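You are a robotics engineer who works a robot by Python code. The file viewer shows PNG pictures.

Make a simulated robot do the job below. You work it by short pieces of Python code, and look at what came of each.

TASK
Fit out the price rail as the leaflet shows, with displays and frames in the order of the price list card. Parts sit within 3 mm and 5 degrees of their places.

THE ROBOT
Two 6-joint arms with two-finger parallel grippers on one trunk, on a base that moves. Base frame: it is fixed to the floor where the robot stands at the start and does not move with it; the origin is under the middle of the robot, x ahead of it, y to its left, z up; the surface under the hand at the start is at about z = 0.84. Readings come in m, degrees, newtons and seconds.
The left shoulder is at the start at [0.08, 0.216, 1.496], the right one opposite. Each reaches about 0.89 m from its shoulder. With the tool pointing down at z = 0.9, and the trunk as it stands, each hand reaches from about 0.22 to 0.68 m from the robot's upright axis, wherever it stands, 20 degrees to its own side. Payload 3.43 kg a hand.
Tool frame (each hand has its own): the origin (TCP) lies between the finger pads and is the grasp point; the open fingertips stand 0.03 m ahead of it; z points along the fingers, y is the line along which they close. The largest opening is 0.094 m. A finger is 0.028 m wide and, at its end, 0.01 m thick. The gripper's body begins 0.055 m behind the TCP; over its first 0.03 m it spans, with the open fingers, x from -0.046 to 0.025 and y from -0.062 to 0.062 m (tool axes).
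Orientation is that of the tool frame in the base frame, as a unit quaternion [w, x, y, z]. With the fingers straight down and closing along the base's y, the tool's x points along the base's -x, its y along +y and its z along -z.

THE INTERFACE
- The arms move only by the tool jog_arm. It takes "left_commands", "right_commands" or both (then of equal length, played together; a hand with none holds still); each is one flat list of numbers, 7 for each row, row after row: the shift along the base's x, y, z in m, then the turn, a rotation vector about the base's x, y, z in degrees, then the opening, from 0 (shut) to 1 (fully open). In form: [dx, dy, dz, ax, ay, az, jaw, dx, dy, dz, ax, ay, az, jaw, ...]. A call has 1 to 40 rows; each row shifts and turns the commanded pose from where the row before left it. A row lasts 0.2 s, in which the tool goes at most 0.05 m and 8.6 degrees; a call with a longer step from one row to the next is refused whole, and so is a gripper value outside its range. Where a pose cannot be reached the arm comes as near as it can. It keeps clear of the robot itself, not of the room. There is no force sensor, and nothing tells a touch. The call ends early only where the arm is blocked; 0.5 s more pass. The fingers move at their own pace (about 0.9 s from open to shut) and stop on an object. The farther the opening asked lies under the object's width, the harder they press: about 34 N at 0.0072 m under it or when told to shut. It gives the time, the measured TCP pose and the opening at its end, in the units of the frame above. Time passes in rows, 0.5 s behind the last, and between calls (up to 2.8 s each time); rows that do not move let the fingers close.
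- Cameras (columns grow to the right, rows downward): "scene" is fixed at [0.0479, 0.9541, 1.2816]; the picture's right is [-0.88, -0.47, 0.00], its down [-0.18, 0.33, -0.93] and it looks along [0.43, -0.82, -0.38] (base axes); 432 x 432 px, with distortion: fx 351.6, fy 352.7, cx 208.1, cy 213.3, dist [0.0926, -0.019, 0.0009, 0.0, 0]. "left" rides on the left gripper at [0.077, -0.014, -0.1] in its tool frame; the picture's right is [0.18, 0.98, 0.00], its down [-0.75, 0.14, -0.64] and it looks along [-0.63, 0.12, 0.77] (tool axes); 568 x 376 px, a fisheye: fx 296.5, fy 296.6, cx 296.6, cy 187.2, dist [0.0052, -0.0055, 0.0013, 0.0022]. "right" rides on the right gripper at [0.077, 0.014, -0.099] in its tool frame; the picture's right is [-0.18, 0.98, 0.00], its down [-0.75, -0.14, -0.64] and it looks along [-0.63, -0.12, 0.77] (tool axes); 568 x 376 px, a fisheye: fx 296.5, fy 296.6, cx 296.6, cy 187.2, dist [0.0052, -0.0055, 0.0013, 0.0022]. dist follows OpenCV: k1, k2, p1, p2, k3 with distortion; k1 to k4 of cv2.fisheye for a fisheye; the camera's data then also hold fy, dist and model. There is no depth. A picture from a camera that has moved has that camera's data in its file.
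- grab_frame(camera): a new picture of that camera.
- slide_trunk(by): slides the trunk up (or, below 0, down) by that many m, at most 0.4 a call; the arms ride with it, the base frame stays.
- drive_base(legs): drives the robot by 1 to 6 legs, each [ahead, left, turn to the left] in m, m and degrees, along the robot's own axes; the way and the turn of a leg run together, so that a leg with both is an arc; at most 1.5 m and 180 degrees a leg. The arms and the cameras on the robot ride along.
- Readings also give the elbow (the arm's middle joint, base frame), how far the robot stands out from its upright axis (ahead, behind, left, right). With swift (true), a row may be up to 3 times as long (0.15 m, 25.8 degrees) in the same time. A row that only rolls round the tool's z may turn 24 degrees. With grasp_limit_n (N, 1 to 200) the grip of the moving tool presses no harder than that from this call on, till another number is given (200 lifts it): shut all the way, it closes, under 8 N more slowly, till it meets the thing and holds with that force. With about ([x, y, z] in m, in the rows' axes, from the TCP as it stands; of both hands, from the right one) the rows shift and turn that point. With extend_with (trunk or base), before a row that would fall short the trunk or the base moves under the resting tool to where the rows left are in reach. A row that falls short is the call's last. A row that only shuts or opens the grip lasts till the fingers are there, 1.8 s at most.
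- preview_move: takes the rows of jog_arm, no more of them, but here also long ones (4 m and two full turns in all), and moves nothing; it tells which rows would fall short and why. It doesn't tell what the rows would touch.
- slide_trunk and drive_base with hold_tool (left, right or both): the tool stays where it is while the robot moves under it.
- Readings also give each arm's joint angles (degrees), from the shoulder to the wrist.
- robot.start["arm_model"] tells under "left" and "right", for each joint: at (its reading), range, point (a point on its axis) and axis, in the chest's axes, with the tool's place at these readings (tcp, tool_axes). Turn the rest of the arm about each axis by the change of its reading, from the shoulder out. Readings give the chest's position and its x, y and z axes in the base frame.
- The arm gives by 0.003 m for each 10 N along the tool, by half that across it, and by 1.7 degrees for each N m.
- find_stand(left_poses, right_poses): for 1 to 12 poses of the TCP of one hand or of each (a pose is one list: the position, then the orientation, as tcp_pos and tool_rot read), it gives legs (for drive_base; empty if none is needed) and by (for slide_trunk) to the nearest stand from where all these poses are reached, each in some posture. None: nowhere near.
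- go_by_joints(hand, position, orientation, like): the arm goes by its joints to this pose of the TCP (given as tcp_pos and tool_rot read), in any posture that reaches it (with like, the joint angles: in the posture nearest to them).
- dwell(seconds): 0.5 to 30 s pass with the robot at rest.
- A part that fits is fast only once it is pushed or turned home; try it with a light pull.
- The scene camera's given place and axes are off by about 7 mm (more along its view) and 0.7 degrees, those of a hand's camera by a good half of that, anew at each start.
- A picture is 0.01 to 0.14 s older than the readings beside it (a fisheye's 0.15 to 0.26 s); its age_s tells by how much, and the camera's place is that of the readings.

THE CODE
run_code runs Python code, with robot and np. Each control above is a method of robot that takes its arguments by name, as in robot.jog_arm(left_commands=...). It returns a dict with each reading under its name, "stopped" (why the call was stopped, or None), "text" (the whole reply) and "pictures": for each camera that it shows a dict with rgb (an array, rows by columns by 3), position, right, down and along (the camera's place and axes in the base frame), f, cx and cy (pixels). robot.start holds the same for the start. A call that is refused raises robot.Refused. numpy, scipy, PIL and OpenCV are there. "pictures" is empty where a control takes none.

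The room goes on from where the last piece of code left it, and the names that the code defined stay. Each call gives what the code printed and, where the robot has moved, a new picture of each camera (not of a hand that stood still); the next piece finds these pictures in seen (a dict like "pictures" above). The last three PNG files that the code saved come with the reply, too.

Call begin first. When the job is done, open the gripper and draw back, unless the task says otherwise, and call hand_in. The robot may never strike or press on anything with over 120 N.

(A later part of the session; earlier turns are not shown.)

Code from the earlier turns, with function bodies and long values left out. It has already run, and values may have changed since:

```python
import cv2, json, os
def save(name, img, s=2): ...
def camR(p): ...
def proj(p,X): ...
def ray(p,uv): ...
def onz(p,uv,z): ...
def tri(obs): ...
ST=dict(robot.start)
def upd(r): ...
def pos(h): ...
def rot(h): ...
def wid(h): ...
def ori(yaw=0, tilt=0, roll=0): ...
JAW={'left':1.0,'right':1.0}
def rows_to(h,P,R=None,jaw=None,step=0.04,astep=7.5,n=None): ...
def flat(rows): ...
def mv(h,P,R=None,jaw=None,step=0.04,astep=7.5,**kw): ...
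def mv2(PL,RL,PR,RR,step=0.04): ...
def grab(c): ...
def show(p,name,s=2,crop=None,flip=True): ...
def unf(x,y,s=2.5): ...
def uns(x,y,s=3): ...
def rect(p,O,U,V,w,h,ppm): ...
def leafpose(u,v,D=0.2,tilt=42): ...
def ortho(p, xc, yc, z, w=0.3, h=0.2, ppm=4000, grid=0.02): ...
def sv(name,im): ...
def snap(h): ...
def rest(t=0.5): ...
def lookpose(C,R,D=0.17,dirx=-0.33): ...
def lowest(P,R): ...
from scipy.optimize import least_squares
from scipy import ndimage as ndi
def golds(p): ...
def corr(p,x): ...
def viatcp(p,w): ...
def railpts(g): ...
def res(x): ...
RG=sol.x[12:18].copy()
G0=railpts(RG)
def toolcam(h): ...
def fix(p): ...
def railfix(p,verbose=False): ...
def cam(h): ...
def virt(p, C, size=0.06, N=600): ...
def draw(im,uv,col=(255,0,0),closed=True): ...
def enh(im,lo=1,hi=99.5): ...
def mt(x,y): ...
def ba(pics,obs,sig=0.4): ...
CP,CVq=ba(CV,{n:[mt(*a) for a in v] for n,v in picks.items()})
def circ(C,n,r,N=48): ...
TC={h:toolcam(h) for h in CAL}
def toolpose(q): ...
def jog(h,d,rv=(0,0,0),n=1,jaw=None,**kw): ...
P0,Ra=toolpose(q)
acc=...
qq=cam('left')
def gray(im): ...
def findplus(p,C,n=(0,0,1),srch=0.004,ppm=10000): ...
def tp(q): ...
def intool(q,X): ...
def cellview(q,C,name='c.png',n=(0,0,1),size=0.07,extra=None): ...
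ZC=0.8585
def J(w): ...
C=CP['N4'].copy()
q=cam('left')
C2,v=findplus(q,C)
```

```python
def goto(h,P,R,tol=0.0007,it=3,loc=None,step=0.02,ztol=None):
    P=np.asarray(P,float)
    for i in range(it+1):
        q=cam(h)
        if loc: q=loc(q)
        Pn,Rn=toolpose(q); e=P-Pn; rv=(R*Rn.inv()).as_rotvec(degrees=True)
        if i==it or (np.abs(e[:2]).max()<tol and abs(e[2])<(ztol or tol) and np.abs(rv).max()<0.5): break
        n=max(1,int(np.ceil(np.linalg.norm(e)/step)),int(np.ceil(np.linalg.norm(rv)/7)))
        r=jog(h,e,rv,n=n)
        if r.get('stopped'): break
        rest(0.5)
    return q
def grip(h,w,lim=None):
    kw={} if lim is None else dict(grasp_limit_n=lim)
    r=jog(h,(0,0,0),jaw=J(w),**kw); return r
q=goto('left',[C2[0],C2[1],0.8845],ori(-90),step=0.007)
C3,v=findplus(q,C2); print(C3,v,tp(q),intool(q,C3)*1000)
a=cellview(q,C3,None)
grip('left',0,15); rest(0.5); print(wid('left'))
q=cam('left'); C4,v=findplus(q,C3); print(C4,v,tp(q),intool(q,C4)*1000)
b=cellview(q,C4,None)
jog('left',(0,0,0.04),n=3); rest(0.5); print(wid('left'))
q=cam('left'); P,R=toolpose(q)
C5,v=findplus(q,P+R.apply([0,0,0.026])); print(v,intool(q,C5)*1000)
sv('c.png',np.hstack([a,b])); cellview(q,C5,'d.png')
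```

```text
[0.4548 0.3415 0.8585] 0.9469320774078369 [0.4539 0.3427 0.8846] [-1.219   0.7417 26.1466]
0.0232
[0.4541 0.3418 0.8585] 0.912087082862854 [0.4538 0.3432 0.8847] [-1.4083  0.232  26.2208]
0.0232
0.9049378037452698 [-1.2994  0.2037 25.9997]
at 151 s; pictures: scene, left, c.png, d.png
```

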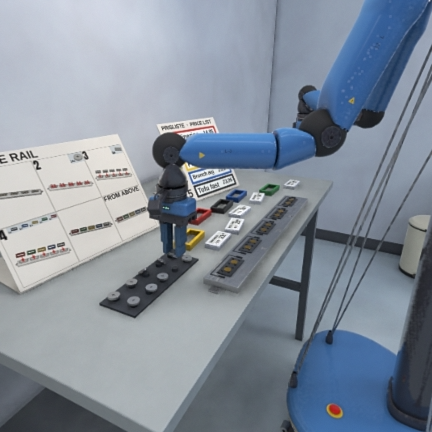

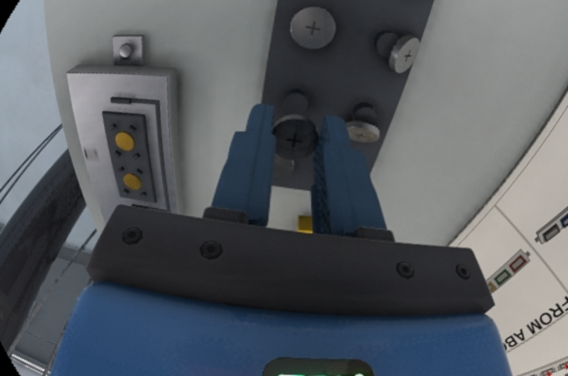

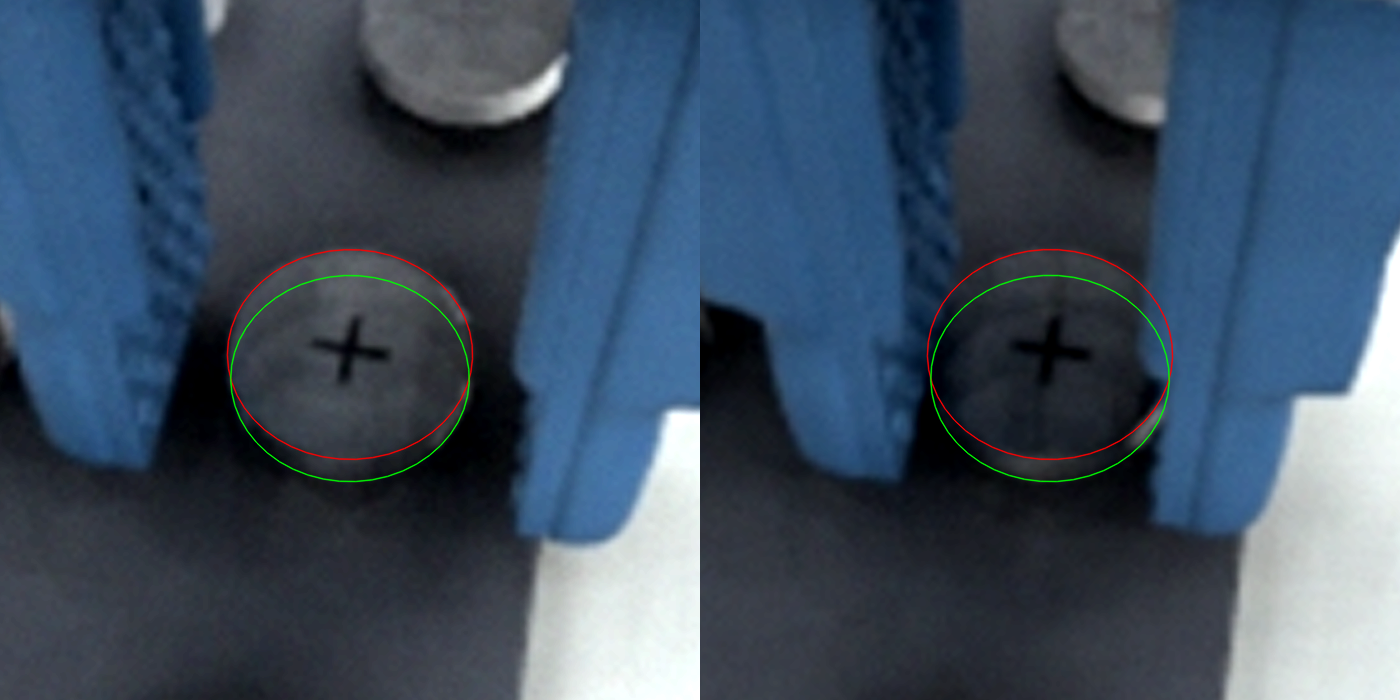

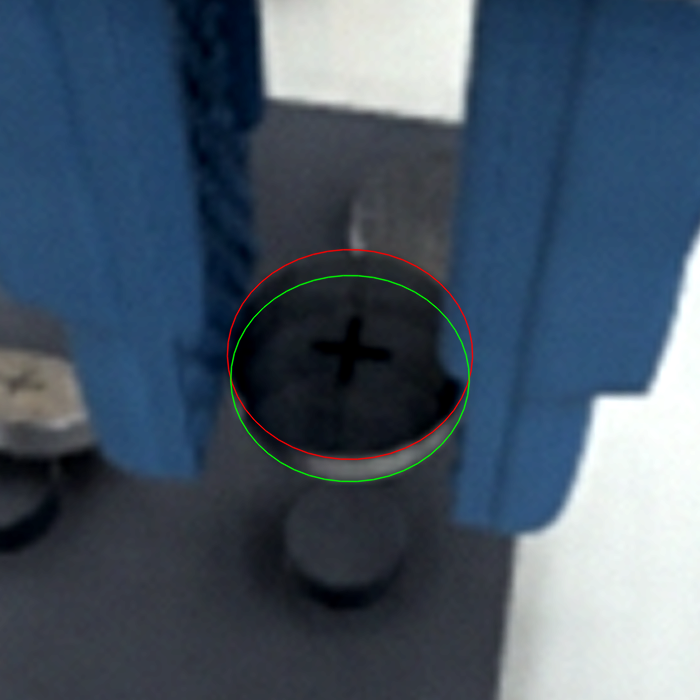

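```python
OFF=intool(q,C5)
def boxpts(x,y,z): return np.array([[a,b,c] for a in np.linspace(x[0],x[1],4) for b in np.linspace(y[0],y[1],4) for c in np.linspace(z[0],z[1],4)])
def robmask(h,w,held=None):
    tc=TC[h]; m=np.zeros((376,568),np.uint8)
    parts=[boxpts((-.015,.015),(s*w/2,s*(w/2+0.012)),(0,0.031)) for s in (1,-1)]+[boxpts((-.017,.017),(s*w/2,s*(w/2+0.023)),(-0.06,0.012)) for s in (1,-1)]
    if held is not None: parts.append(held)
    for b in parts: cv2.fillConvexPoly(m,cv2.convexHull(np.round(proj(tc,b)).astype(np.int32)),1)
    if h=='left': cv2.fillPoly(m,[np.array([[70,186],[110,186],[500,236],[510,376],[40,376]])],1)
    else: cv2.fillPoly(m,[np.array([[80,250],[480,200],[530,200],[545,376],[60,376]])],1)
    m[:3]=1; m[:,:25]=1; m[:,-3:]=1
    return cv2.dilate(m,np.ones((7,7),np.uint8))
def hp(q,mask):
    g=np.log(gray(q['rgb'])+10); v=(mask==0).astype(np.float32)
    f=lambda s: cv2.GaussianBlur(g*v,(0,0),s)/np.maximum(cv2.GaussianBlur(v,(0,0),s),1e-3)
    return f(0.8)-f(3.0)
def samp(im,uv): return ndi.map_coordinates(im,[uv[:,1],uv[:,0]],order=1,mode='nearest')
def railz(X):
    yb=(X[:,1]-RG[1]+0.0625)%0.125-0.0625
    return np.where((abs(X[:,0]-0.3368)<0.0185)&(abs(yb)<0.041),0.859,0.8575)
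def makeloc(ref,yc,held,excl=None):
    h=ref['h']; mr=robmask(h,ref['w'],held); A=hp(ref,mr)
    xs,ys=np.meshgrid(np.arange(0.296,0.374,0.0005),np.arange(yc-0.1,yc+0.1,0.0005))
    X=np.c_[xs.ravel(),ys.ravel(),np.zeros(xs.size)]; X[:,2]=railz(X)
    X=X[(X[:,1]<0.35)&(X[:,1]>-0.285)]
    if excl is not None: X=X[~excl(X)]
    uv=proj(ref,X); ok=(samp(mr.astype(np.float32),uv)==0); X=X[ok]; a=samp(A,uv[ok])
    def loc(q):
        m=robmask(h,q['w'],held); B=hp(q,m); m2=cv2.dilate(m,np.ones((5,5),np.uint8))
        ok=samp(m2.astype(np.float32),proj(q,X))==0; Xo=X[ok]; ao=a[ok]
        def f(x):
            return np.r_[(samp(B,proj(q,Xo-x))-ao)/0.3,x/0.0005]
        x=np.zeros(3)
        s=least_squares(f,x,x_scale=1e-3,diff_step=None,jac=lambda x:np.stack([(f(x+e)-f(x-e))/2e-4 for e in np.eye(3)*1e-4],1))
        o=dict(q); o['position']=q['position']+s.x
        o['ncc']=np.corrcoef(samp(B,proj(o,Xo)),ao)[0,1]; o['shift']=s.x
        return o
    return loc
_cam=cam
def cam(h):
    q=fix(snap(h)); q['w']=wid(h); return q
cellbox=lambda off: np.vstack([circ(off,[0,0,1],0.0128),circ(off+[0,0,0.005],[0,0,1],0.0128)])
k=9; T=G0[k]+[0,0,0.0048]; R=ori(-90)
mv('left',[0.40,0.1,0.93],R,step=0.035); mv('left',T-R.apply(OFF)+[0,0,0.035],R,step=0.035); rest(0.6)
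q=goto('left',T-R.apply(OFF)+[0,0,0.035],R,loc=railfix); print(tp(q),golds(q),ST['left_joint angles'])
ref=q; P,Rn=toolpose(q); C5,v=findplus(q,P+Rn.apply(OFF)); print(v,intool(q,C5)*1000)
show(q,'l.png',2.5)
```

```text
[ 0.3365 -0.2349  0.9252] [(np.int64(8), array([308.5086,  47.2978]))] [-51.5, 8.5, 0.0, 86.0, 0.1, -94.4, -38.4]
0.9203739166259766 [-1.2994  0.2037 25.9997]
at 159 s; pictures: scene, left, l.png
```

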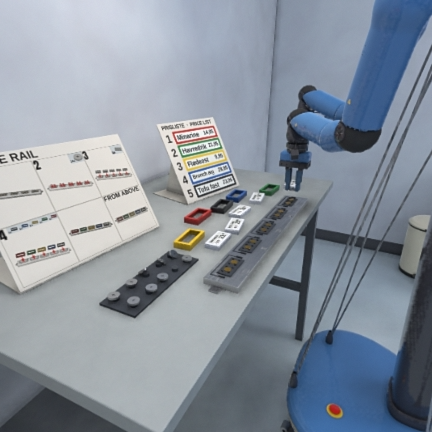

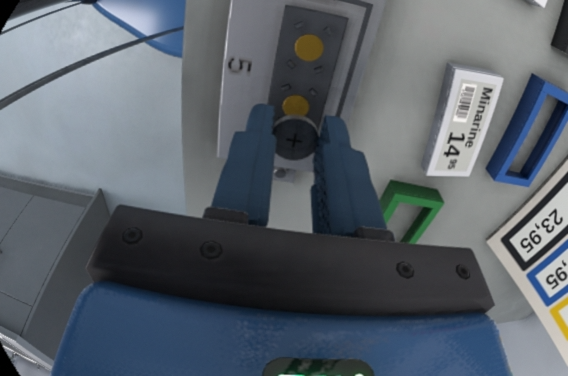

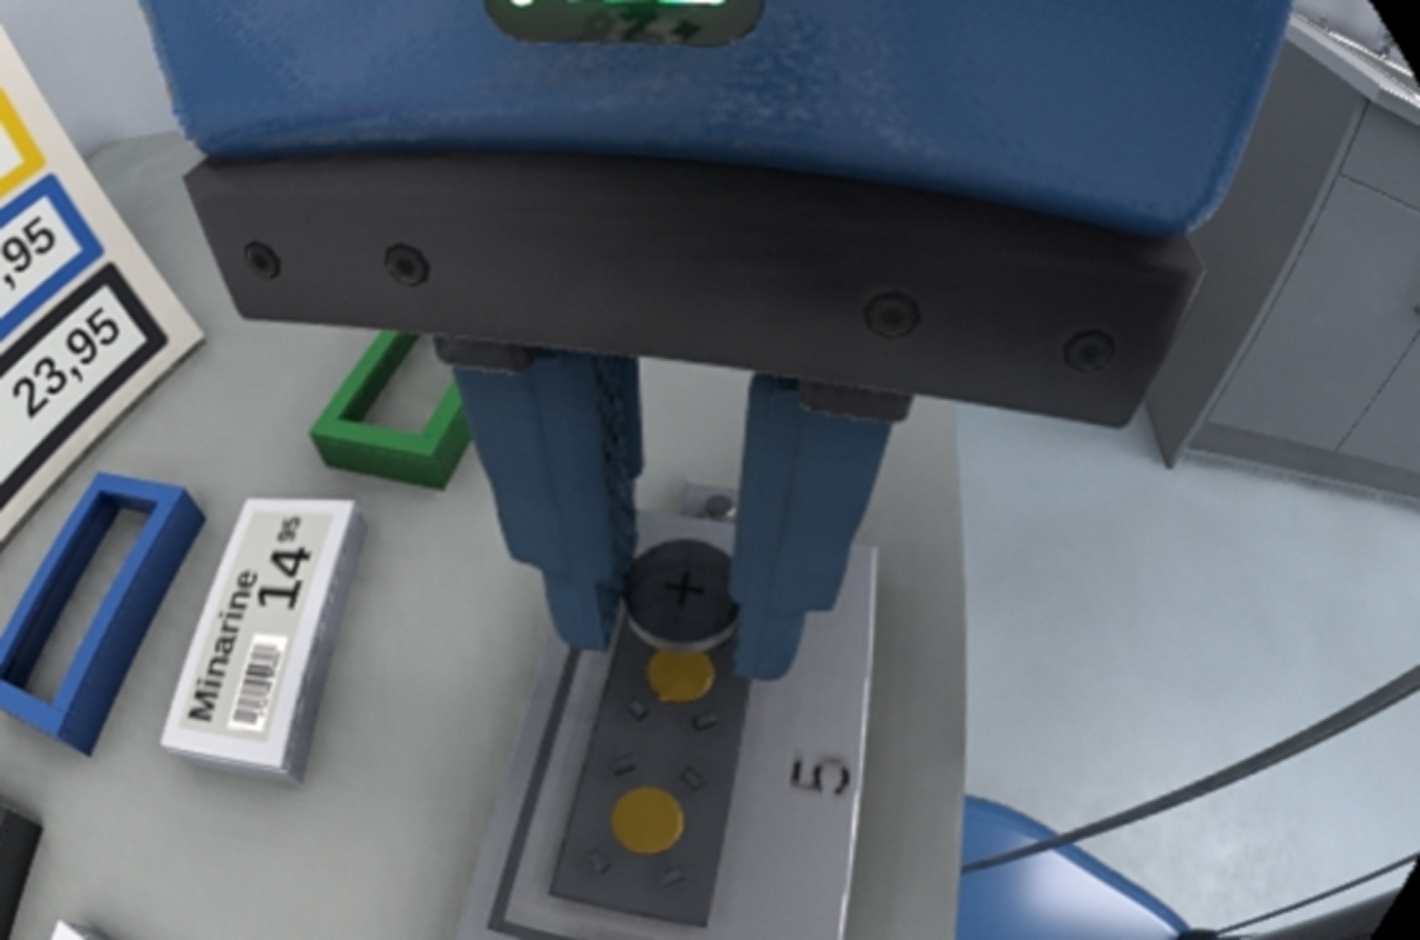

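```python
jog('left',(0,0,0.013)); rest(0.6)
ref=railfix(cam('left'),True)
loc=makeloc(ref,T[1],cellbox(OFF))
q=goto('left',T-R.apply(OFF)+[0,0,0.0045],R,loc=loc,tol=0.0004,ztol=0.001,it=5,step=0.015)
P,Rn=toolpose(q); print('cell-target',(P+Rn.apply(OFF)-T)*1000,q['ncc'],q['shift']*1000)
q2=railfix(q,True)
def clips(k):
    out=[]
    for a in np.radians([35,-35,145,-145]):
        r=np.array([np.sin(a),np.cos(a),0]); t=np.array([r[1],-r[0],0]); c=G0[k]+[0,0,0.002]
        out.append(np.array([c+r*u+t*v for u,v in [(0.0133,-0.002),(0.0158,-0.002),(0.0158,0.002),(0.0133,0.002)]]))
    return out
cellview(q,P+Rn.apply(OFF),extra=clips(k)+clips(k-1)+[circ(G0[k-1],[0,0,1],0.008)],size=0.1)
```

```text
railfix 2 [ 0.0879  0.5134 -0.0671]
cell-target [-0.9711  0.6228  4.2722] 0.9435695991977011 [1.0308 0.2285 0.8247]
railfix 1 [-0.0782  0.082  -0.0311]
at 166 s; pictures: scene, left, c.png
```

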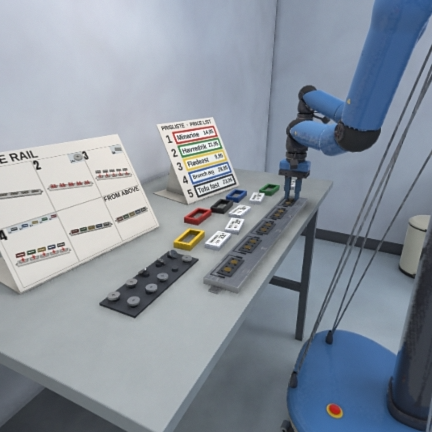

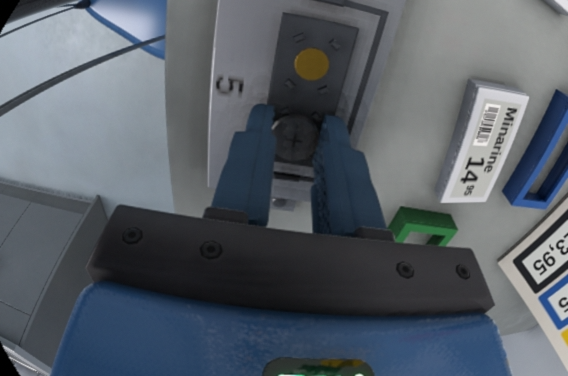

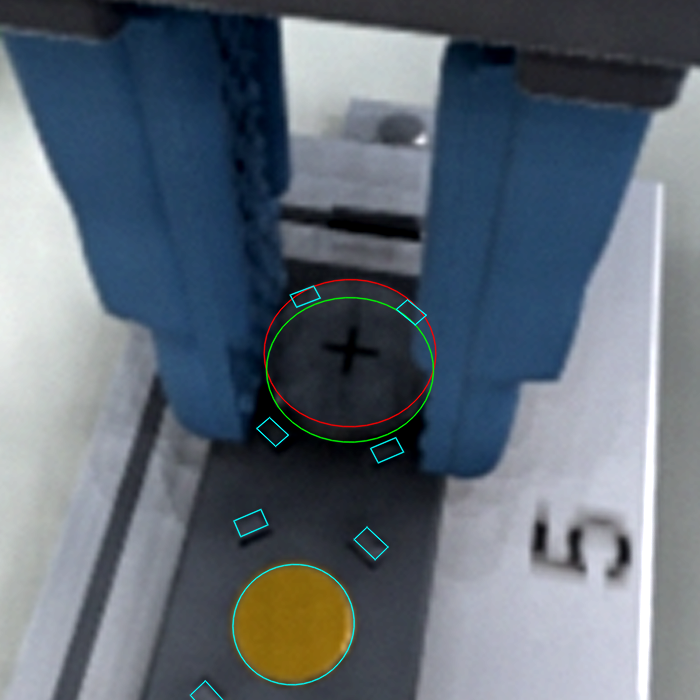

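```python
def rowsjog(h,ds,**kw):
    return upd(robot.jog_arm(**{h+'_commands':flat([list(d)+[0,0,0,JAW[h]] for d in ds])},**kw))
def err():
    q=loc(cam('left')); P,Rn=toolpose(q); return (P+Rn.apply(OFF)-T)*1000
for i in range(4):
    rowsjog('left',[(0,0,0.008),(0,0,0),(0,0,-0.002),(0,0,-0.002)]); rest(0.5); a=err(); ca=ST['chest position']
    rowsjog('left',[(0,0,-0.002),(0,0,-0.002)]); rest(0.5); print(np.round(a,2),np.round(err(),2),ca,ST['chest position'])
```

```text
[0.13 1.1  8.81] [0.37 0.98 4.45] [0.0003, -0.1301, 1.4951] [0.0003, -0.1301, 1.4951]
[-0.38 -0.22  9.44] [-0.    0.67  4.33] [0.0004, -0.1301, 1.4951] [0.0003, -0.1301, 1.4951]
[ 0.13 -0.19  8.9 ] [-0.34  1.06  4.49] [0.0004, -0.1301, 1.4951] [0.0003, -0.1301, 1.4951]
[-0.14  0.63  8.72] [-0.5   0.67  4.2 ] [0.0003, -0.13, 1.4951] [0.0003, -0.1301, 1.4951]
at 177 s; pictures: scene
```

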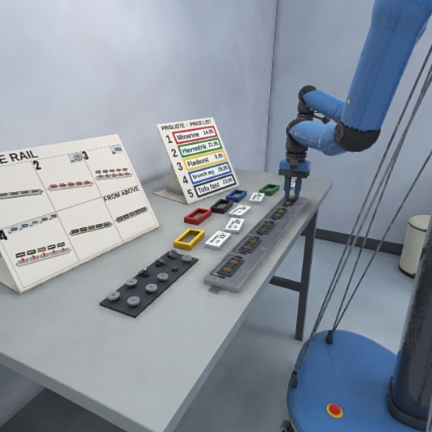

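```python
rowsjog('left',[(0.0001,-0.0006,0),(0,0,-0.001)]); rest(0.5); print(err())
rowsjog('left',[(0,0,-0.001)]*3+[(0,0,-0.0005)]); rest(0.5); print(err())
q=loc(cam('left')); P,Rn=toolpose(q); C5,v=findplus(q,P+Rn.apply(OFF)); print(v,intool(q,C5)*1000,wid('left'))
cellview(q,C5,extra=clips(k)+clips(k-1),size=0.07)
```

```text
[-0.3448  0.5159  2.7309]
[ 0.3544 -0.3492  0.455 ]
0.7955500483512878 [-1.2994  0.2037 25.9997] 0.0232
at 180 s; pictures: scene, left, c.png
```

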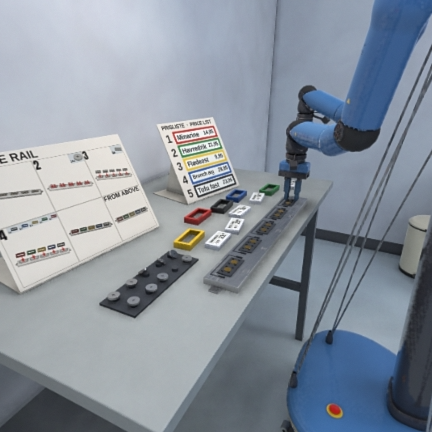

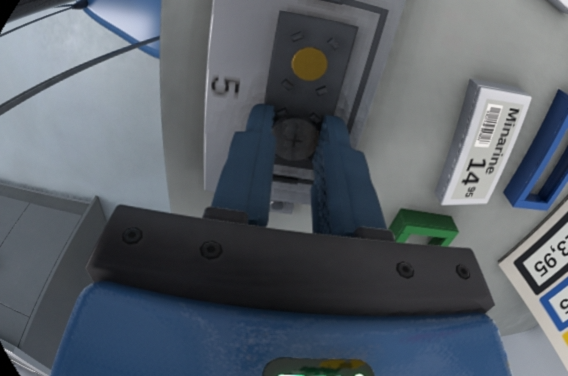

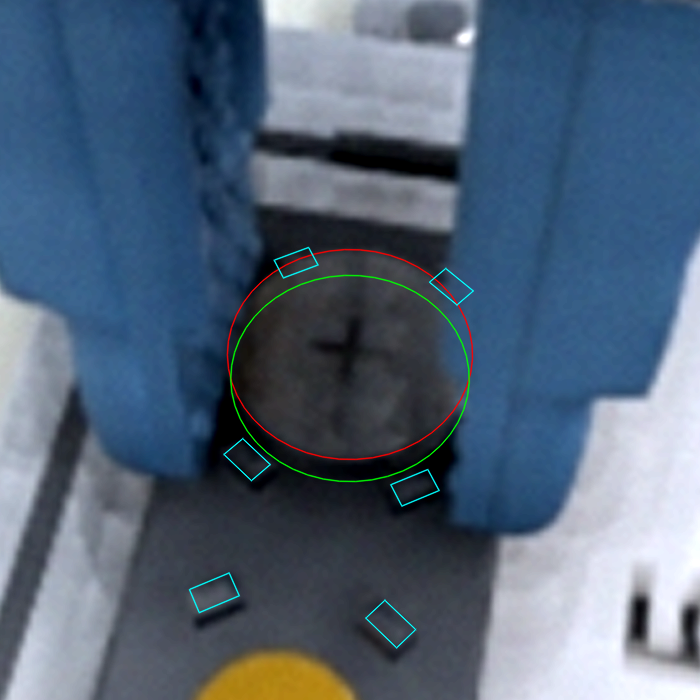

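```python
def inhand():
    q=cam('left'); P,Rn=toolpose(q); C5,v=findplus(q,P+Rn.apply(OFF)); return np.round(intool(q,C5)*1000,2)
for i in range(3):
    r=rowsjog('left',[(0,0,-0.0015)]); rest(0.5); print(err(),inhand(),pos('left'),wid('left'))
```

```text
[ 0.3494 -0.3944  0.4072] [-1.3  0.2 26. ] [ 0.3358 -0.2354  0.8896] 0.0232
[ 0.3277 -0.4175  0.2612] [-1.3  0.2 26. ] [ 0.3358 -0.2354  0.8895] 0.0236
[ 0.2789 -0.4756 -0.1422] [-1.6  0.2 26. ] [ 0.3357 -0.2353  0.8892] 0.0236
at 182 s; pictures: scene
```

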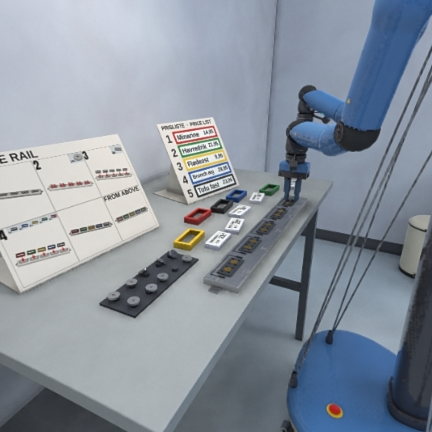

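```python
rowsjog('left',[(0,0,0.002),(0,0,0.002)]); rest(0.5); print(err(),inhand(),wid('left'))
grip('left',0,3); rest(0.5); print(wid('left'))
for i in range(2):
    r=rowsjog('left',[(0,0,0.001)]); rest(0.5); print(err(),inhand(),pos('left'),wid('left'))
```

```text
[ 0.2764 -0.4803 -0.1382] [-1.6  0.2 26. ] 0.0236
0.0237
[ 0.3284 -0.3825 -0.1234] [-1.6  0.2 26. ] [ 0.3371 -0.2355  0.889 ] 0.0237
[ 0.2158 -0.4322 -0.214 ] [-1.7  0.2 26. ] [ 0.337  -0.2354  0.889 ] 0.0237
at 186 s; pictures: scene
```

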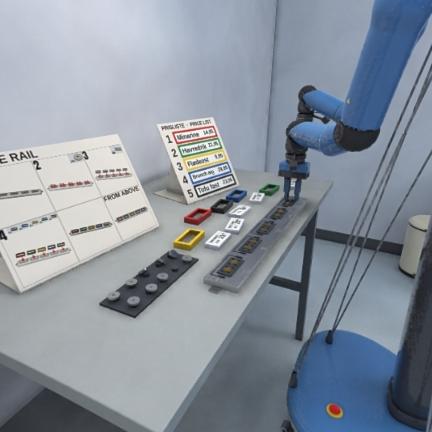

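```python
for i in range(2):
    r=rowsjog('left',[(0,0,0.001)]); rest(0.5); print(err(),inhand(),pos('left'),wid('left'))
```

```text
[ 0.3024 -0.2311 -0.1316] [-1.7  0.2 26. ] [ 0.337  -0.2353  0.889 ] 0.0238
[-0.4137 -0.9307  2.3758] [-1.7  0.2 26. ] [ 0.3354 -0.2364  0.8932] 0.0238
at 189 s; pictures: scene
```

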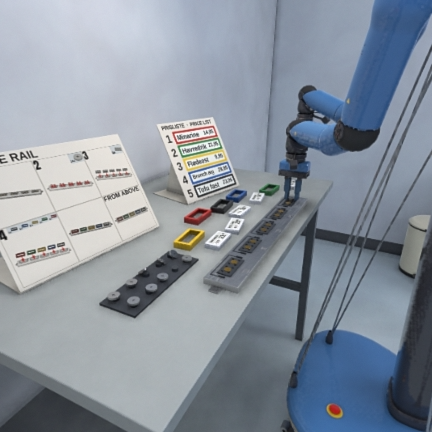

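```python
grip('left',0,20); 
rowsjog('left',[(0.0003,0.0005,0.0005)]); rest(0.5); print(err(),inhand())
rowsjog('left',[(0,0,-0.001)]*3); rest(0.5); print(err(),inhand())
rowsjog('left',[(0,0,-0.001)]*1); rest(0.5); print(err(),inhand())
```

```text
[-0.7673  0.5345  3.5032] [-1.8  0.2 26. ]
[0.5032 0.5215 1.1669] [-1.8  0.2 26. ]
[ 0.5669  0.4197 -0.2349] [-1.8  0.2 26. ]
at 194 s; pictures: scene
```

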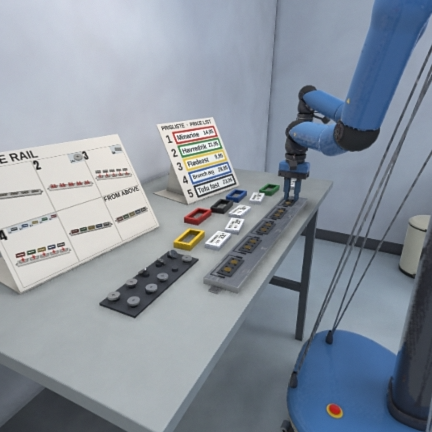

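```python
rowsjog('left',[(0,0,-0.001)]*4); rest(0.5); print(err(),inhand())
grip('left',0,1); rest(0.5); print(err(),inhand(),wid('left'))
rowsjog('left',[(0,0,0.002)]*2); rest(0.5); print(err(),inhand())
for i in range(4):
    r=rowsjog('left',[(0,0,0.001)]); rest(0.5); print(err(),inhand(),pos('left'),wid('left'))
```

```text
[ 0.2733  0.16   -0.5318] [-1.8  0.2 26. ]
[ 0.4848  0.0968 -0.877 ] [-2.1  0.2 26. ] 0.0241
[ 0.2143  0.7104 -0.2462] [-2.1  0.3 26. ]
[0.3878 0.7134 0.7032] [-2.2  0.2 26. ] [ 0.3355 -0.2351  0.8904] 0.0241
[0.0418 1.4928 1.4019] [-2.1  0.3 26. ] [ 0.3362 -0.2342  0.8916] 0.0241
[0.279  1.2412 2.6421] [-2.1  0.2 26. ] [ 0.3361 -0.234   0.8933] 0.0241
[0.5214 1.0529 3.7425] [-2.1  0.2 26. ] [ 0.3378 -0.2342  0.894 ] 0.0241
at 202 s; pictures: scene, left
```

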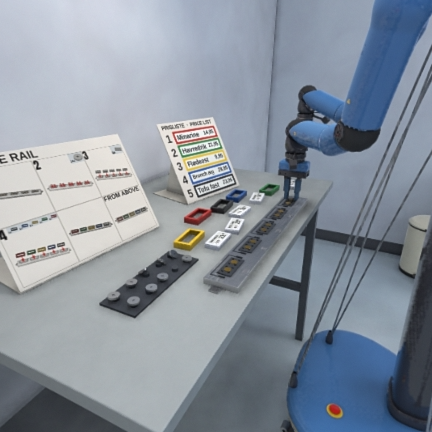

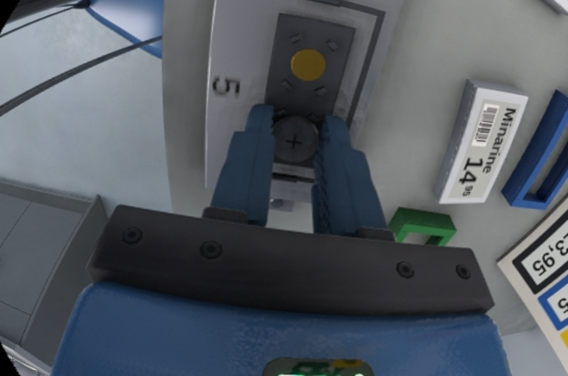

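```python
grip('left',0,10)
rowsjog('left',[(0,-0.0005,0)]+[(0,0,-0.001)]*4+[(0,0,-0.0005)]); rest(0.5); print(err(),inhand())
grip('left',0.030); 
q=loc(cam('left')); 
rowsjog('left',[(0,0,0.0015)]); rest(0.5)
loc=makeloc(dict(ref),T[1],cellbox(OFF))
q=loc(cam('left')); C5,v=findplus(q,T+[0,0,0.0004]); print('cell',(C5-T)*1000,intool(q,C5)*1000)
cellview(q,C5,extra=clips(k)+clips(k-1),size=0.07)
```

```text
[-0.4173 -0.1967 -0.9233] [-2.2  0.2 26. ]
cell [-0.5 -0.4  0.4] [-2.3429  0.5143 25.4018]
at 206 s; pictures: scene, left, c.png
```

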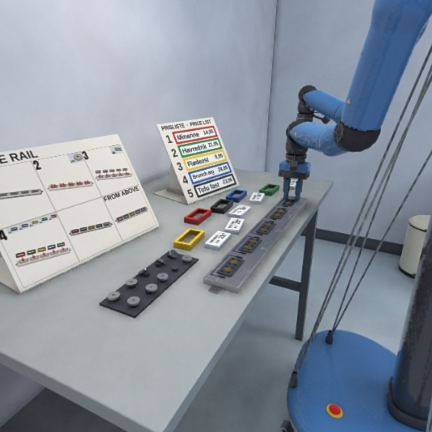

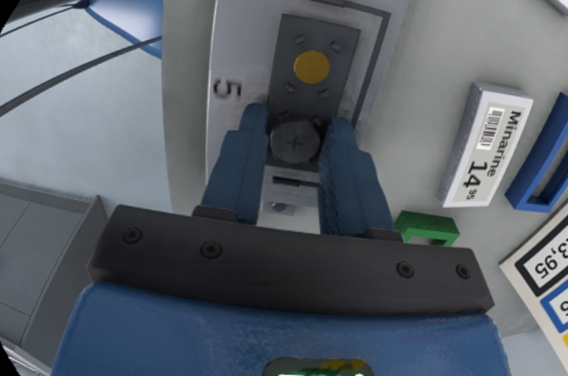

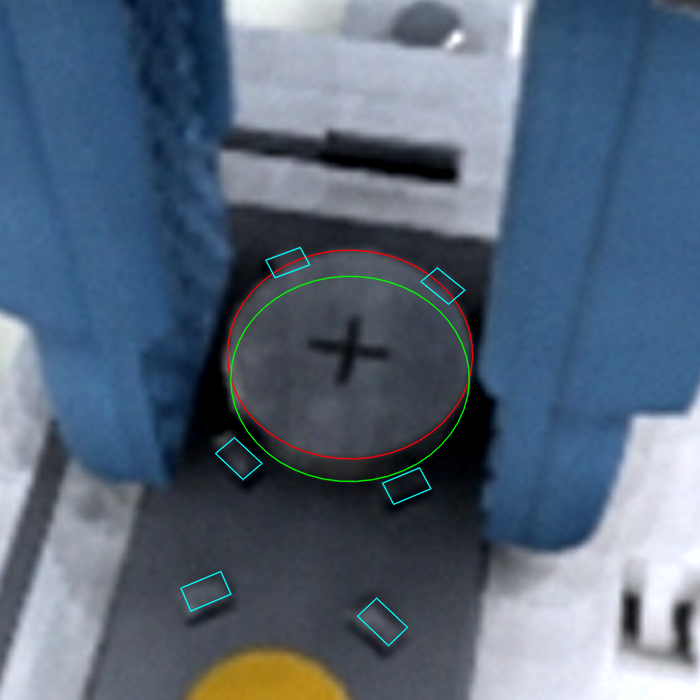

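```python
rowsjog('left',[(0,-0.001,0.0007)]); rest(0.5)
grip('left',0,1); rest(0.8); print(wid('left'))
q=loc(cam('left')); C5,v=findplus(q,T+[0,0,0.0004]); print('cell',(C5-T)*1000,intool(q,C5)*1000)
OFF=intool(q,C5)
for i in range(3):
    r=rowsjog('left',[(0,0,0.001)]*2); rest(0.5); print(err(),inhand(),pos('left'),wid('left'))
```

```text
0.0238
cell [ 0.  -0.5  0.4] [-0.7269  0.1714 26.6464]
[ 0.1767 -0.2413  2.2983] [-0.73  0.07 26.65] [ 0.3362 -0.2367  0.8925] 0.0239
[0.0724 0.3502 4.9396] [-0.73  0.07 26.65] [ 0.336  -0.2355  0.8953] 0.0239
[-0.657  -0.2449  6.7258] [-0.73  0.17 26.65] [ 0.3356 -0.2373  0.8975] 0.0239
at 213 s; pictures: scene, left
```

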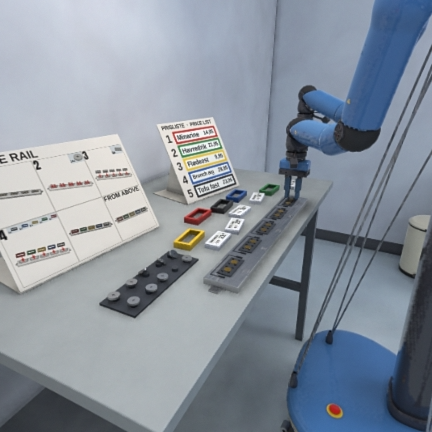

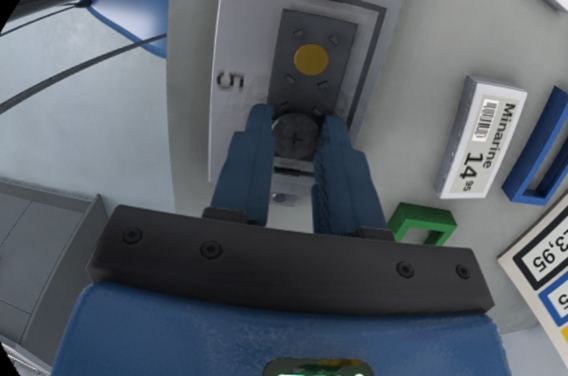

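```python
grip('left',0,20)
rowsjog('left',[(0,0,0.01)]*3); rest(1.0); e=[err()]
rowsjog('left',[(0,0,-0.01)]*3); rest(0.5); e.append(err())
rowsjog('left',[(0,0,-0.001)]*2); rest(0.5); e.append(err()); print(np.array(e),inhand())
m=np.mean([e[1][:2],e[2][:2],[0.18,-0.24],[0.07,0.35],[-0.66,-0.24]],0)/1000
rowsjog('left',[(-m[0],-m[1],0)]+[(0,0,-0.001)]*4); rest(0.5); print(err(),inhand())
for i in range(3):
    r=rowsjog('left',[(0,0,-0.0015)]); rest(0.5); print(err(),inhand(),pos('left'),wid('left'))
```

```text
[[-1.1032  0.6328 37.3257]
 [-0.3956 -0.1043  8.2333]
 [-0.485   0.2466  5.7038]] [-0.73  0.17 26.65]
[-0.2593  0.0341  1.1429] [-0.73  0.17 26.65]
[ 0.2817 -0.3016  0.4744] [-0.73  0.17 26.65] [ 0.3372 -0.2353  0.8901] 0.023
[ 0.2928 -0.3052  0.439 ] [-0.83  0.17 26.65] [ 0.3372 -0.2353  0.8901] 0.023
[ 0.3138 -0.3279  0.3689] [-0.83  0.17 26.65] [ 0.3372 -0.2353  0.89  ] 0.023
at 223 s; pictures: scene, left
```

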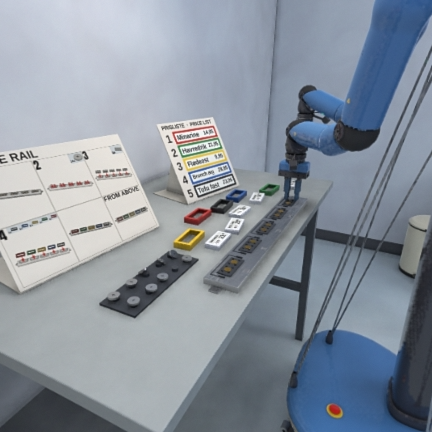

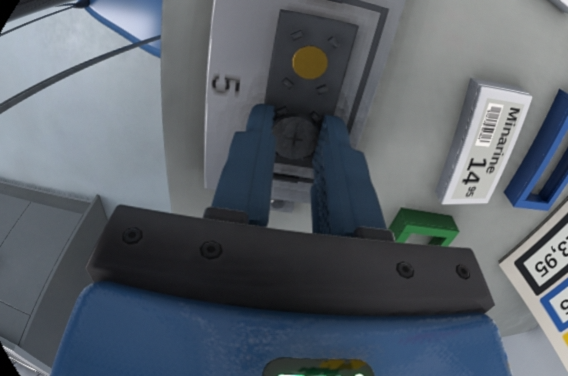

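```python
rowsjog('left',[(0,0,0.0015)]*2); grip('left',0,1); rest(0.5); print(err(),inhand(),wid('left'))
for i in range(3):
    r=rowsjog('left',[(0,0,0.001)]); rest(0.5); print(err(),inhand(),pos('left'),wid('left'))
```

```text
[ 0.3167 -0.4864 -0.388 ] [-1.13  0.27 26.65] 0.024
[ 0.3172 -0.4928 -0.3941] [-1.13  0.27 26.65] [ 0.3358 -0.2364  0.8907] 0.024
[ 0.1766 -0.5166 -0.3562] [-1.13  0.27 26.65] [ 0.3357 -0.2364  0.8908] 0.024
[ 0.1488 -0.9119  1.7936] [ 0.57  0.07 26.65] [ 0.3378 -0.2369  0.8928] 0.024
at 228 s; pictures: scene
```

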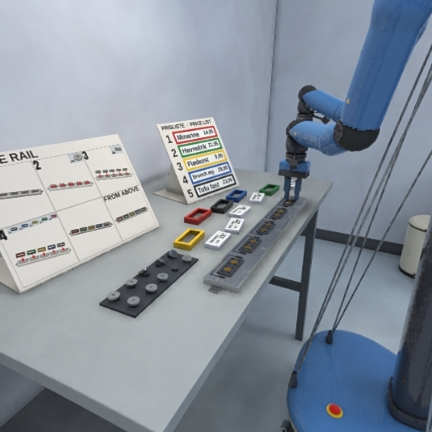

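```python
grip('left',0.033); rowsjog('left',[(0,0,0.01)]*4); rest(0.5)
q=railfix(cam('left'),True); C5,v=findplus(q,G0[9]+[0,0,0.0052]); print('cell',(C5-G0[9])*1000,v)
RC=ori(-90)
def pickcell(name,R=RC,w=0.035):
    C=CP[name].copy(); C[2]=ZC; h='left'
    mv(h,[C[0],C[1],0.93],R,jaw=J(w),step=0.035)
    mv(h,[C[0],C[1],0.897],R,step=0.015); rest(0.5)
    q=cam(h); C2,v=findplus(q,C); print(name,'found',(C2-C)*1000,round(v,2)); assert v>0.6
    q=goto(h,[C2[0],C2[1],0.897],R,tol=0.001,it=2)
    q=goto(h,[C2[0],C2[1],0.8847],R,step=0.005,tol=0.0012,ztol=0.0007,it=3)
    z0=intool(q,C2)[2]
    grip(h,0,20); rest(0.5); q=cam(h); z0=(z0+intool(q,C2)[2])/2
    jog(h,(0,0,0.045),n=4); rest(0.5)
    q=cam(h); P,Rn=toolpose(q); C5,v=findplus(q,P+Rn.apply([0,0,z0])); off=intool(q,C5)
    print('held',wid(h),off*1000,round(v,2)); assert 0.022<wid(h)<0.025 and v>0.6
    return off
SEAT=np.array([0.00015,-0.00015,0.0052])
def hovercell(k_,off,R=RC):
    global loc,OFF,T,ref,k
    k=k_; OFF=off; T=G0[k]+SEAT; h='left'
    P=T-R.apply(OFF)
    mv(h,P+[0,0,0.048],R,step=0.035); rest(0.5)
    q=goto(h,P+[0,0,0.048],R,loc=railfix,tol=0.001,ztol=0.002,it=2); ref=q; print('golds',[int(a) for a,b in golds(q)],'inhand',inhand())
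    ex=lambda X:np.min([np.hypot(*(X[:,:2]-G0[j,:2]-[0,-0.002]).T) for j in DONE]+[np.ones(len(X))],0)<0.017
    loc=makeloc(ref,T[1],cellbox(OFF),ex)
    e=err()/1000
    jog(h,-e+[0,0,0.008],n=4); rest(0.5); e1=err()
    rowsjog(h,[(-e1[0]/2000,-e1[1]/2000,(5.5-e1[2])/1000)]); rest(0.5); e2=err()
    m=(e1[:2]/2+e2[:2])/2
    rowsjog(h,[(-m[0]/1000,-m[1]/1000,(4.0-e2[2])/1000)]); rest(0.5); e3=err()
    print('err',np.round(e1,2),np.round(e2,2),np.round(e3,2))
    return e3
def seatcell(e3):
    h='left'
    rowsjog(h,[(-e3[0]/3000,-e3[1]/3000,0)]+[(0,0,-(e3[2]+0.5)/4000)]*4); rest(0.5); e=err(); print('seat',np.round(e,2),inhand())
    if e[2]>1.2: print('HIGH'); return False
    rowsjog(h,[(0,0,-0.0015)]*2); rest(0.5); print('push',np.round(err(),2),inhand())
    rowsjog(h,[(0,0,0.0015)]*2); grip(h,0,1); rest(0.5); a=inhand(); ea=err()
    rowsjog(h,[(0,0,0.001)]*4); rest(0.5); b=inhand(); eb=err()
    print('pull',np.round(ea,2),np.round(eb,2),a,b)
    if b[0]-a[0]<0.8: print('NOT FAST'); return False
    grip(h,0.033); rowsjog(h,[(0,0,0.01)]*4); rest(0.5)
    q=loc(cam(h)); C5,v=findplus(q,G0[k]+[0,0,0.0052]); print('cell',k,(C5-G0[k])*1000,round(v,2)); DONE.append(k)
    return True
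DONE=[9]
off=pickcell('N3'); e3=hovercell(8,off)
q=loc(cam('left')); P,Rn=toolpose(q); cellview(q,P+Rn.apply(OFF),extra=clips(k),size=0.1)
```

```text
railfix 1 [ 0.7044  0.5042 -0.0495]
cell [ 0.2 -0.2  5.2] 0.7554908990859985
N3 found [ 0.7 -0.1  0. ] 0.93
held 0.0232 [-2.2004  0.0905 26.6909] 0.91
golds [8] inhand [-2.2   0.09 26.69]
err [-0.78 -0.56  9.28] [ 0.4  -0.36  5.85] [0.11 0.4  3.33]
at 254 s; pictures: scene, left, c.png
```

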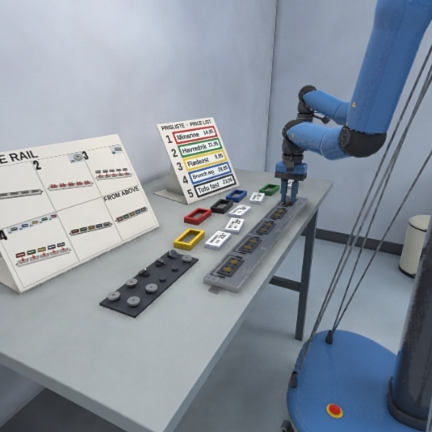

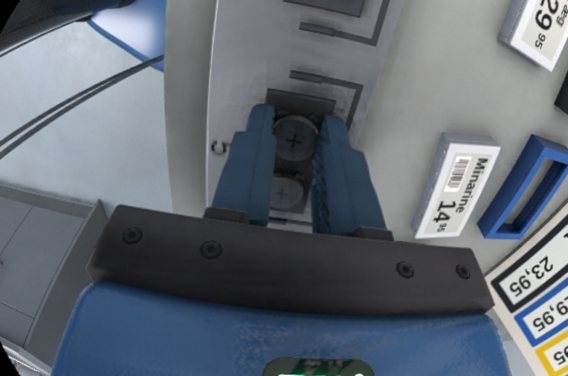

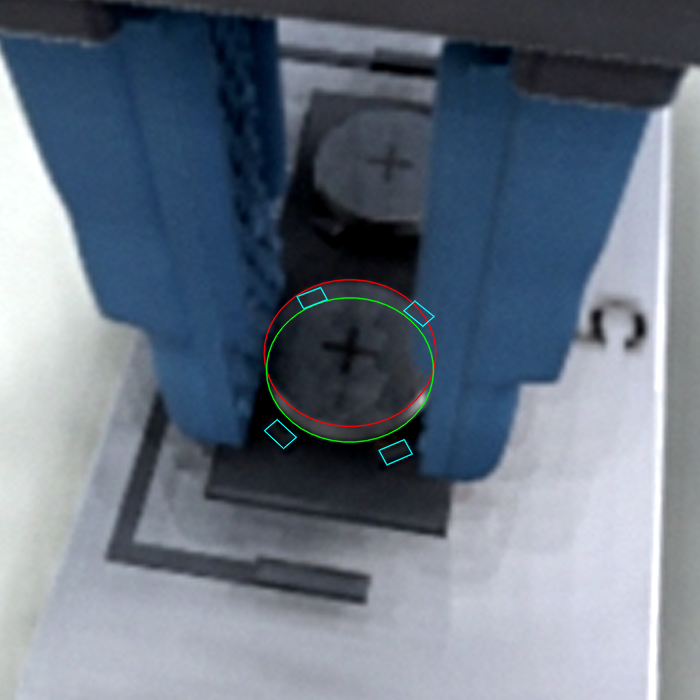

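```python
print(seatcell(e3))
```

```text
seat [0.39 0.21 0.64] [-2.2   0.09 26.69]
push [ 0.22 -0.87 -0.81] [-2.2   0.09 26.69]
pull [0.22 0.15 1.1 ] [ 0.94 -0.64  4.9 ] [-2.2   0.09 26.69] [-2.2   0.09 26.69]
NOT FAST
False
at 261 s; pictures: scene
```

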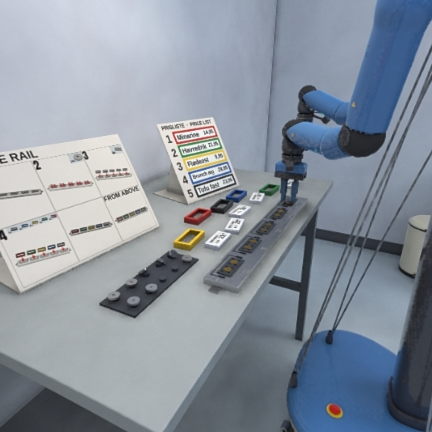

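```python
grip('left',0,30)
rowsjog('left',[(0,0,0.01)]*2); rest(0.5); e0=err()
rowsjog('left',[(0,0,-0.01)]*2); rest(0.5); e1=err(); print(e0,e1,inhand())
rowsjog('left',[(-0.0004,0.0001,0)]+[(0,0,-0.001)]*5); rest(0.5); print(err(),inhand())
for i in range(5):
    r=rowsjog('left',[(0,0,-0.001)]); rest(0.5); print(err(),inhand(),pos('left'),wid('left'))
```

```text
[ 0.7027 -0.8448 24.1856] [ 1.3846 -0.4158  5.3962] [-2.2   0.09 26.69]
[ 0.5557 -0.1879 -0.6923] [-2.2   0.09 26.69]
[ 0.4978 -0.1386 -0.7274] [-2.2   0.09 26.69] [ 0.3386 -0.1967  0.8914] 0.0231
[ 0.0554 -1.0906 -0.8035] [-2.2   0.09 26.69] [ 0.3365 -0.1977  0.8909] 0.0231
[ 0.1163 -1.1003 -0.8209] [-2.2   0.09 26.69] [ 0.3365 -0.1977  0.8908] 0.0231
[ 0.1092 -1.1075 -0.8336] [-2.2   0.09 26.69] [ 0.3365 -0.1977  0.8908] 0.0231
[ 0.0992 -1.0645 -1.0302] [-2.3   0.09 26.69] [ 0.3365 -0.1977  0.8906] 0.0231
at 271 s; pictures: scene, left
```

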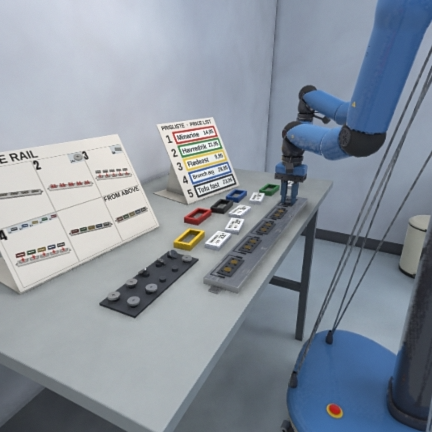

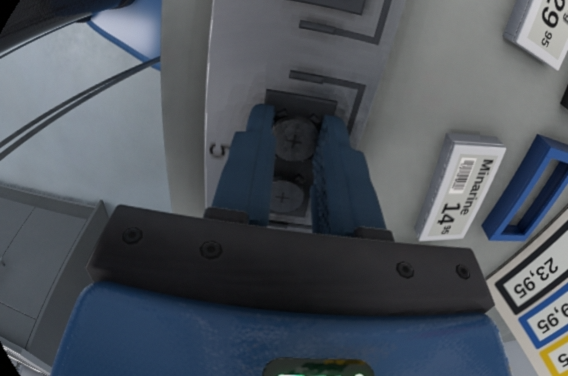

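```python
h='left'
rowsjog(h,[(0,0,0.0015)]*3); rest(0.5); print(err()); grip(h,0,1); rest(0.5); a=inhand(); ea=err(); print(ea,a)
for i in range(2):
    rowsjog(h,[(0,0,0.001)]*2); rest(0.5); print(err(),inhand())
```

```text
[ 0.1413 -1.0509 -1.1081]
[ 0.1713 -0.1976 -0.8988] [-3.    0.19 26.69]
[0.1269 0.5937 0.393 ] [-3.    0.19 26.69]
[0.1955 0.4662 3.1173] [-1.3  -0.11 26.69]
at 276 s; pictures: scene, left
```

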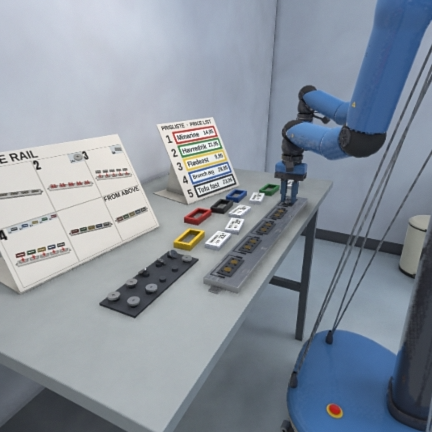

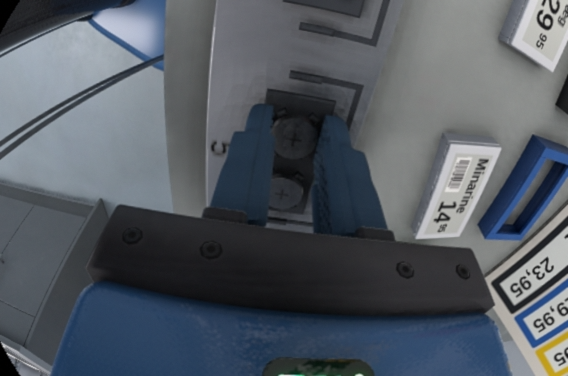

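```python
def cellabs():
    q=loc(cam('left')); C5,v=findplus(q,T); return (C5-T)[:2]*1000
def finishcell():
    h='left'
    grip(h,0.033); rowsjog(h,[(0,0,0.01)]*4); rest(0.5)
    q=loc(cam(h)); C5,v=findplus(q,G0[k]+[0,0,0.0052]); print('cell',k,(C5-G0[k])*1000,round(v,2)); DONE.append(k)
def seatcell(e3):
    h='left'
    rowsjog(h,[(-e3[0]/3000,-e3[1]/3000,0)]+[(0,0,-(e3[2]+0.7)/4000)]*4); rest(0.5); e=err(); print('seat',np.round(e,2),inhand())
    if e[2]>1.3: print('HIGH'); return False
    rowsjog(h,[(0,0,-0.001)]*5); rest(0.7); print('push',np.round(err(),2),inhand()); a=cellabs()
    rowsjog(h,[(0,0,0.0015)]*3); grip(h,0,1); rest(0.5); ea=err()
    rowsjog(h,[(0,0,0.001)]*4); rest(0.5); b=cellabs(); eb=err()
    print('pull',np.round(ea,2),np.round(eb,2),np.round(a,2),np.round(b,2))
    if np.abs(a-b).max()>0.45 or eb[2]<1.5: print('NOT FAST?'); return False
    finishcell(); return True
finishcell()
def pickcell(name,R=RC,w=0.035):
    C=CP[name].copy(); C[2]=ZC; h='left'
    mv(h,[C[0],C[1],0.93],R,jaw=J(w),step=0.035)
    mv(h,[C[0],C[1],0.897],R,step=0.015); rest(0.5)
    q=cam(h); C2,v=findplus(q,C); print(name,'found',(C2-C)*1000,round(v,2)); assert v>0.6
    q=goto(h,[C2[0],C2[1],0.897],R,tol=0.001,it=2)
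    q=goto(h,[C2[0],C2[1],0.8850],R,step=0.005,tol=0.0012,ztol=0.0007,it=3)
    z0=intool(q,C2)[2]
    grip(h,0,15); grip(h,0,30); rest(0.5); q=cam(h); z0=(z0+intool(q,C2)[2])/2
    jog(h,(0,0,0.045),n=4); rest(0.5)
    q=cam(h); P,Rn=toolpose(q); C5,v=findplus(q,P+Rn.apply([0,0,z0])); off=intool(q,C5)
    print('held',wid(h),off*1000,round(v,2)); assert 0.022<wid(h)<0.025 and v>0.6
    return off
d=np.array([0.4498,0.4388,0.884])-pos('left')
print(robot.preview_move(left_commands=[d[0],d[1],0,0,0,0,JAW['left'], 0,0,d[2],0,0,0,JAW['left']])['text'])
off=pickcell('N2'); e3=hovercell(7,off); print(seatcell(e3))
```

```text
cell 8 [ 0.3 -0.3  5.2] 0.85
every row is in reach
N2 found [0.2 0.9 0. ] 0.94
held 0.0229 [-2.2    -0.009  27.5112] 0.9
golds [6, 7] inhand [-2.3  -0.01 27.51]
err [-0.91  1.04  6.7 ] [-0.17 -0.03  5.46] [ 0.33 -0.9   4.89]
seat [0.05 0.07 0.73] [-2.2   0.09 27.51]
push [0.07 0.11 0.78] [-2.2   0.09 27.51]
pull [0.04 0.11 0.82] [0.3  0.65 3.72] [ 0.2 -0.4] [ 0.1 -0.3]
cell 7 [ 0.2 -0.5  5.2] 0.83
True
at 316 s; pictures: scene, left
```

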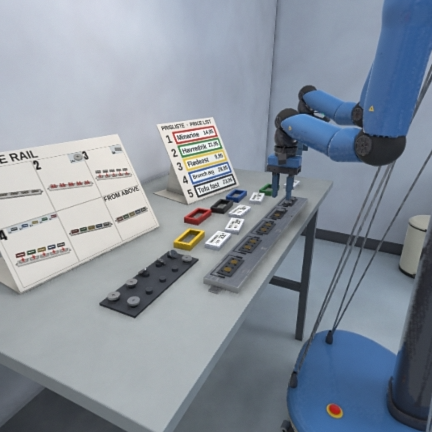

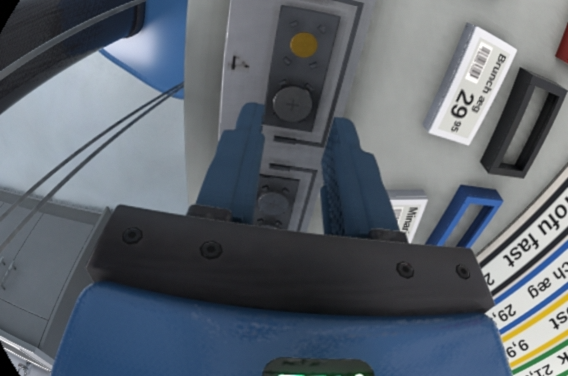

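```python
mv('left',[0.36,0.0,0.95],RC)
r=upd(robot.drive_base(legs=[[0,0.16,0]])); rest(1.0); print(ST['robot x, y, heading'])
for TT in ([0.337,-0.074,0.885],[0.501,0.497,0.884]):
    d=np.array(TT)-pos('left')
    print(robot.preview_move(left_commands=[d[0],d[1],0,0,0,0,JAW['left'], 0,0,d[2],0,0,0,JAW['left']])['text'])
off=pickcell('N1'); e3=hovercell(6,off); print(seatcell(e3))
```

```text
[0.0016, 0.0285, -0.0]
every row is in reach
every row is in reach
N1 found [ 0.4 -0.6  0. ] 0.94
held 0.0231 [-0.6     0.003  27.1273] 0.9
golds [6] inhand [-0.6   0.   27.13]
err [ 1.73 -0.81  7.9 ] [ 1.89 -0.93  5.99] [0.99 0.93 3.51]
seat [ 0.16 -0.26 -0.03] [-0.7   0.1  27.13]
push [ 0.02 -0.17 -0.41] [-1.1   0.21 27.13]
pull [ 0.04  0.19 -0.93] [-0.01  1.58  1.1 ] [ 0.2 -0.4] [ 0.2 -0.4]
NOT FAST?
False
at 352 s; pictures: scene, right, left
```

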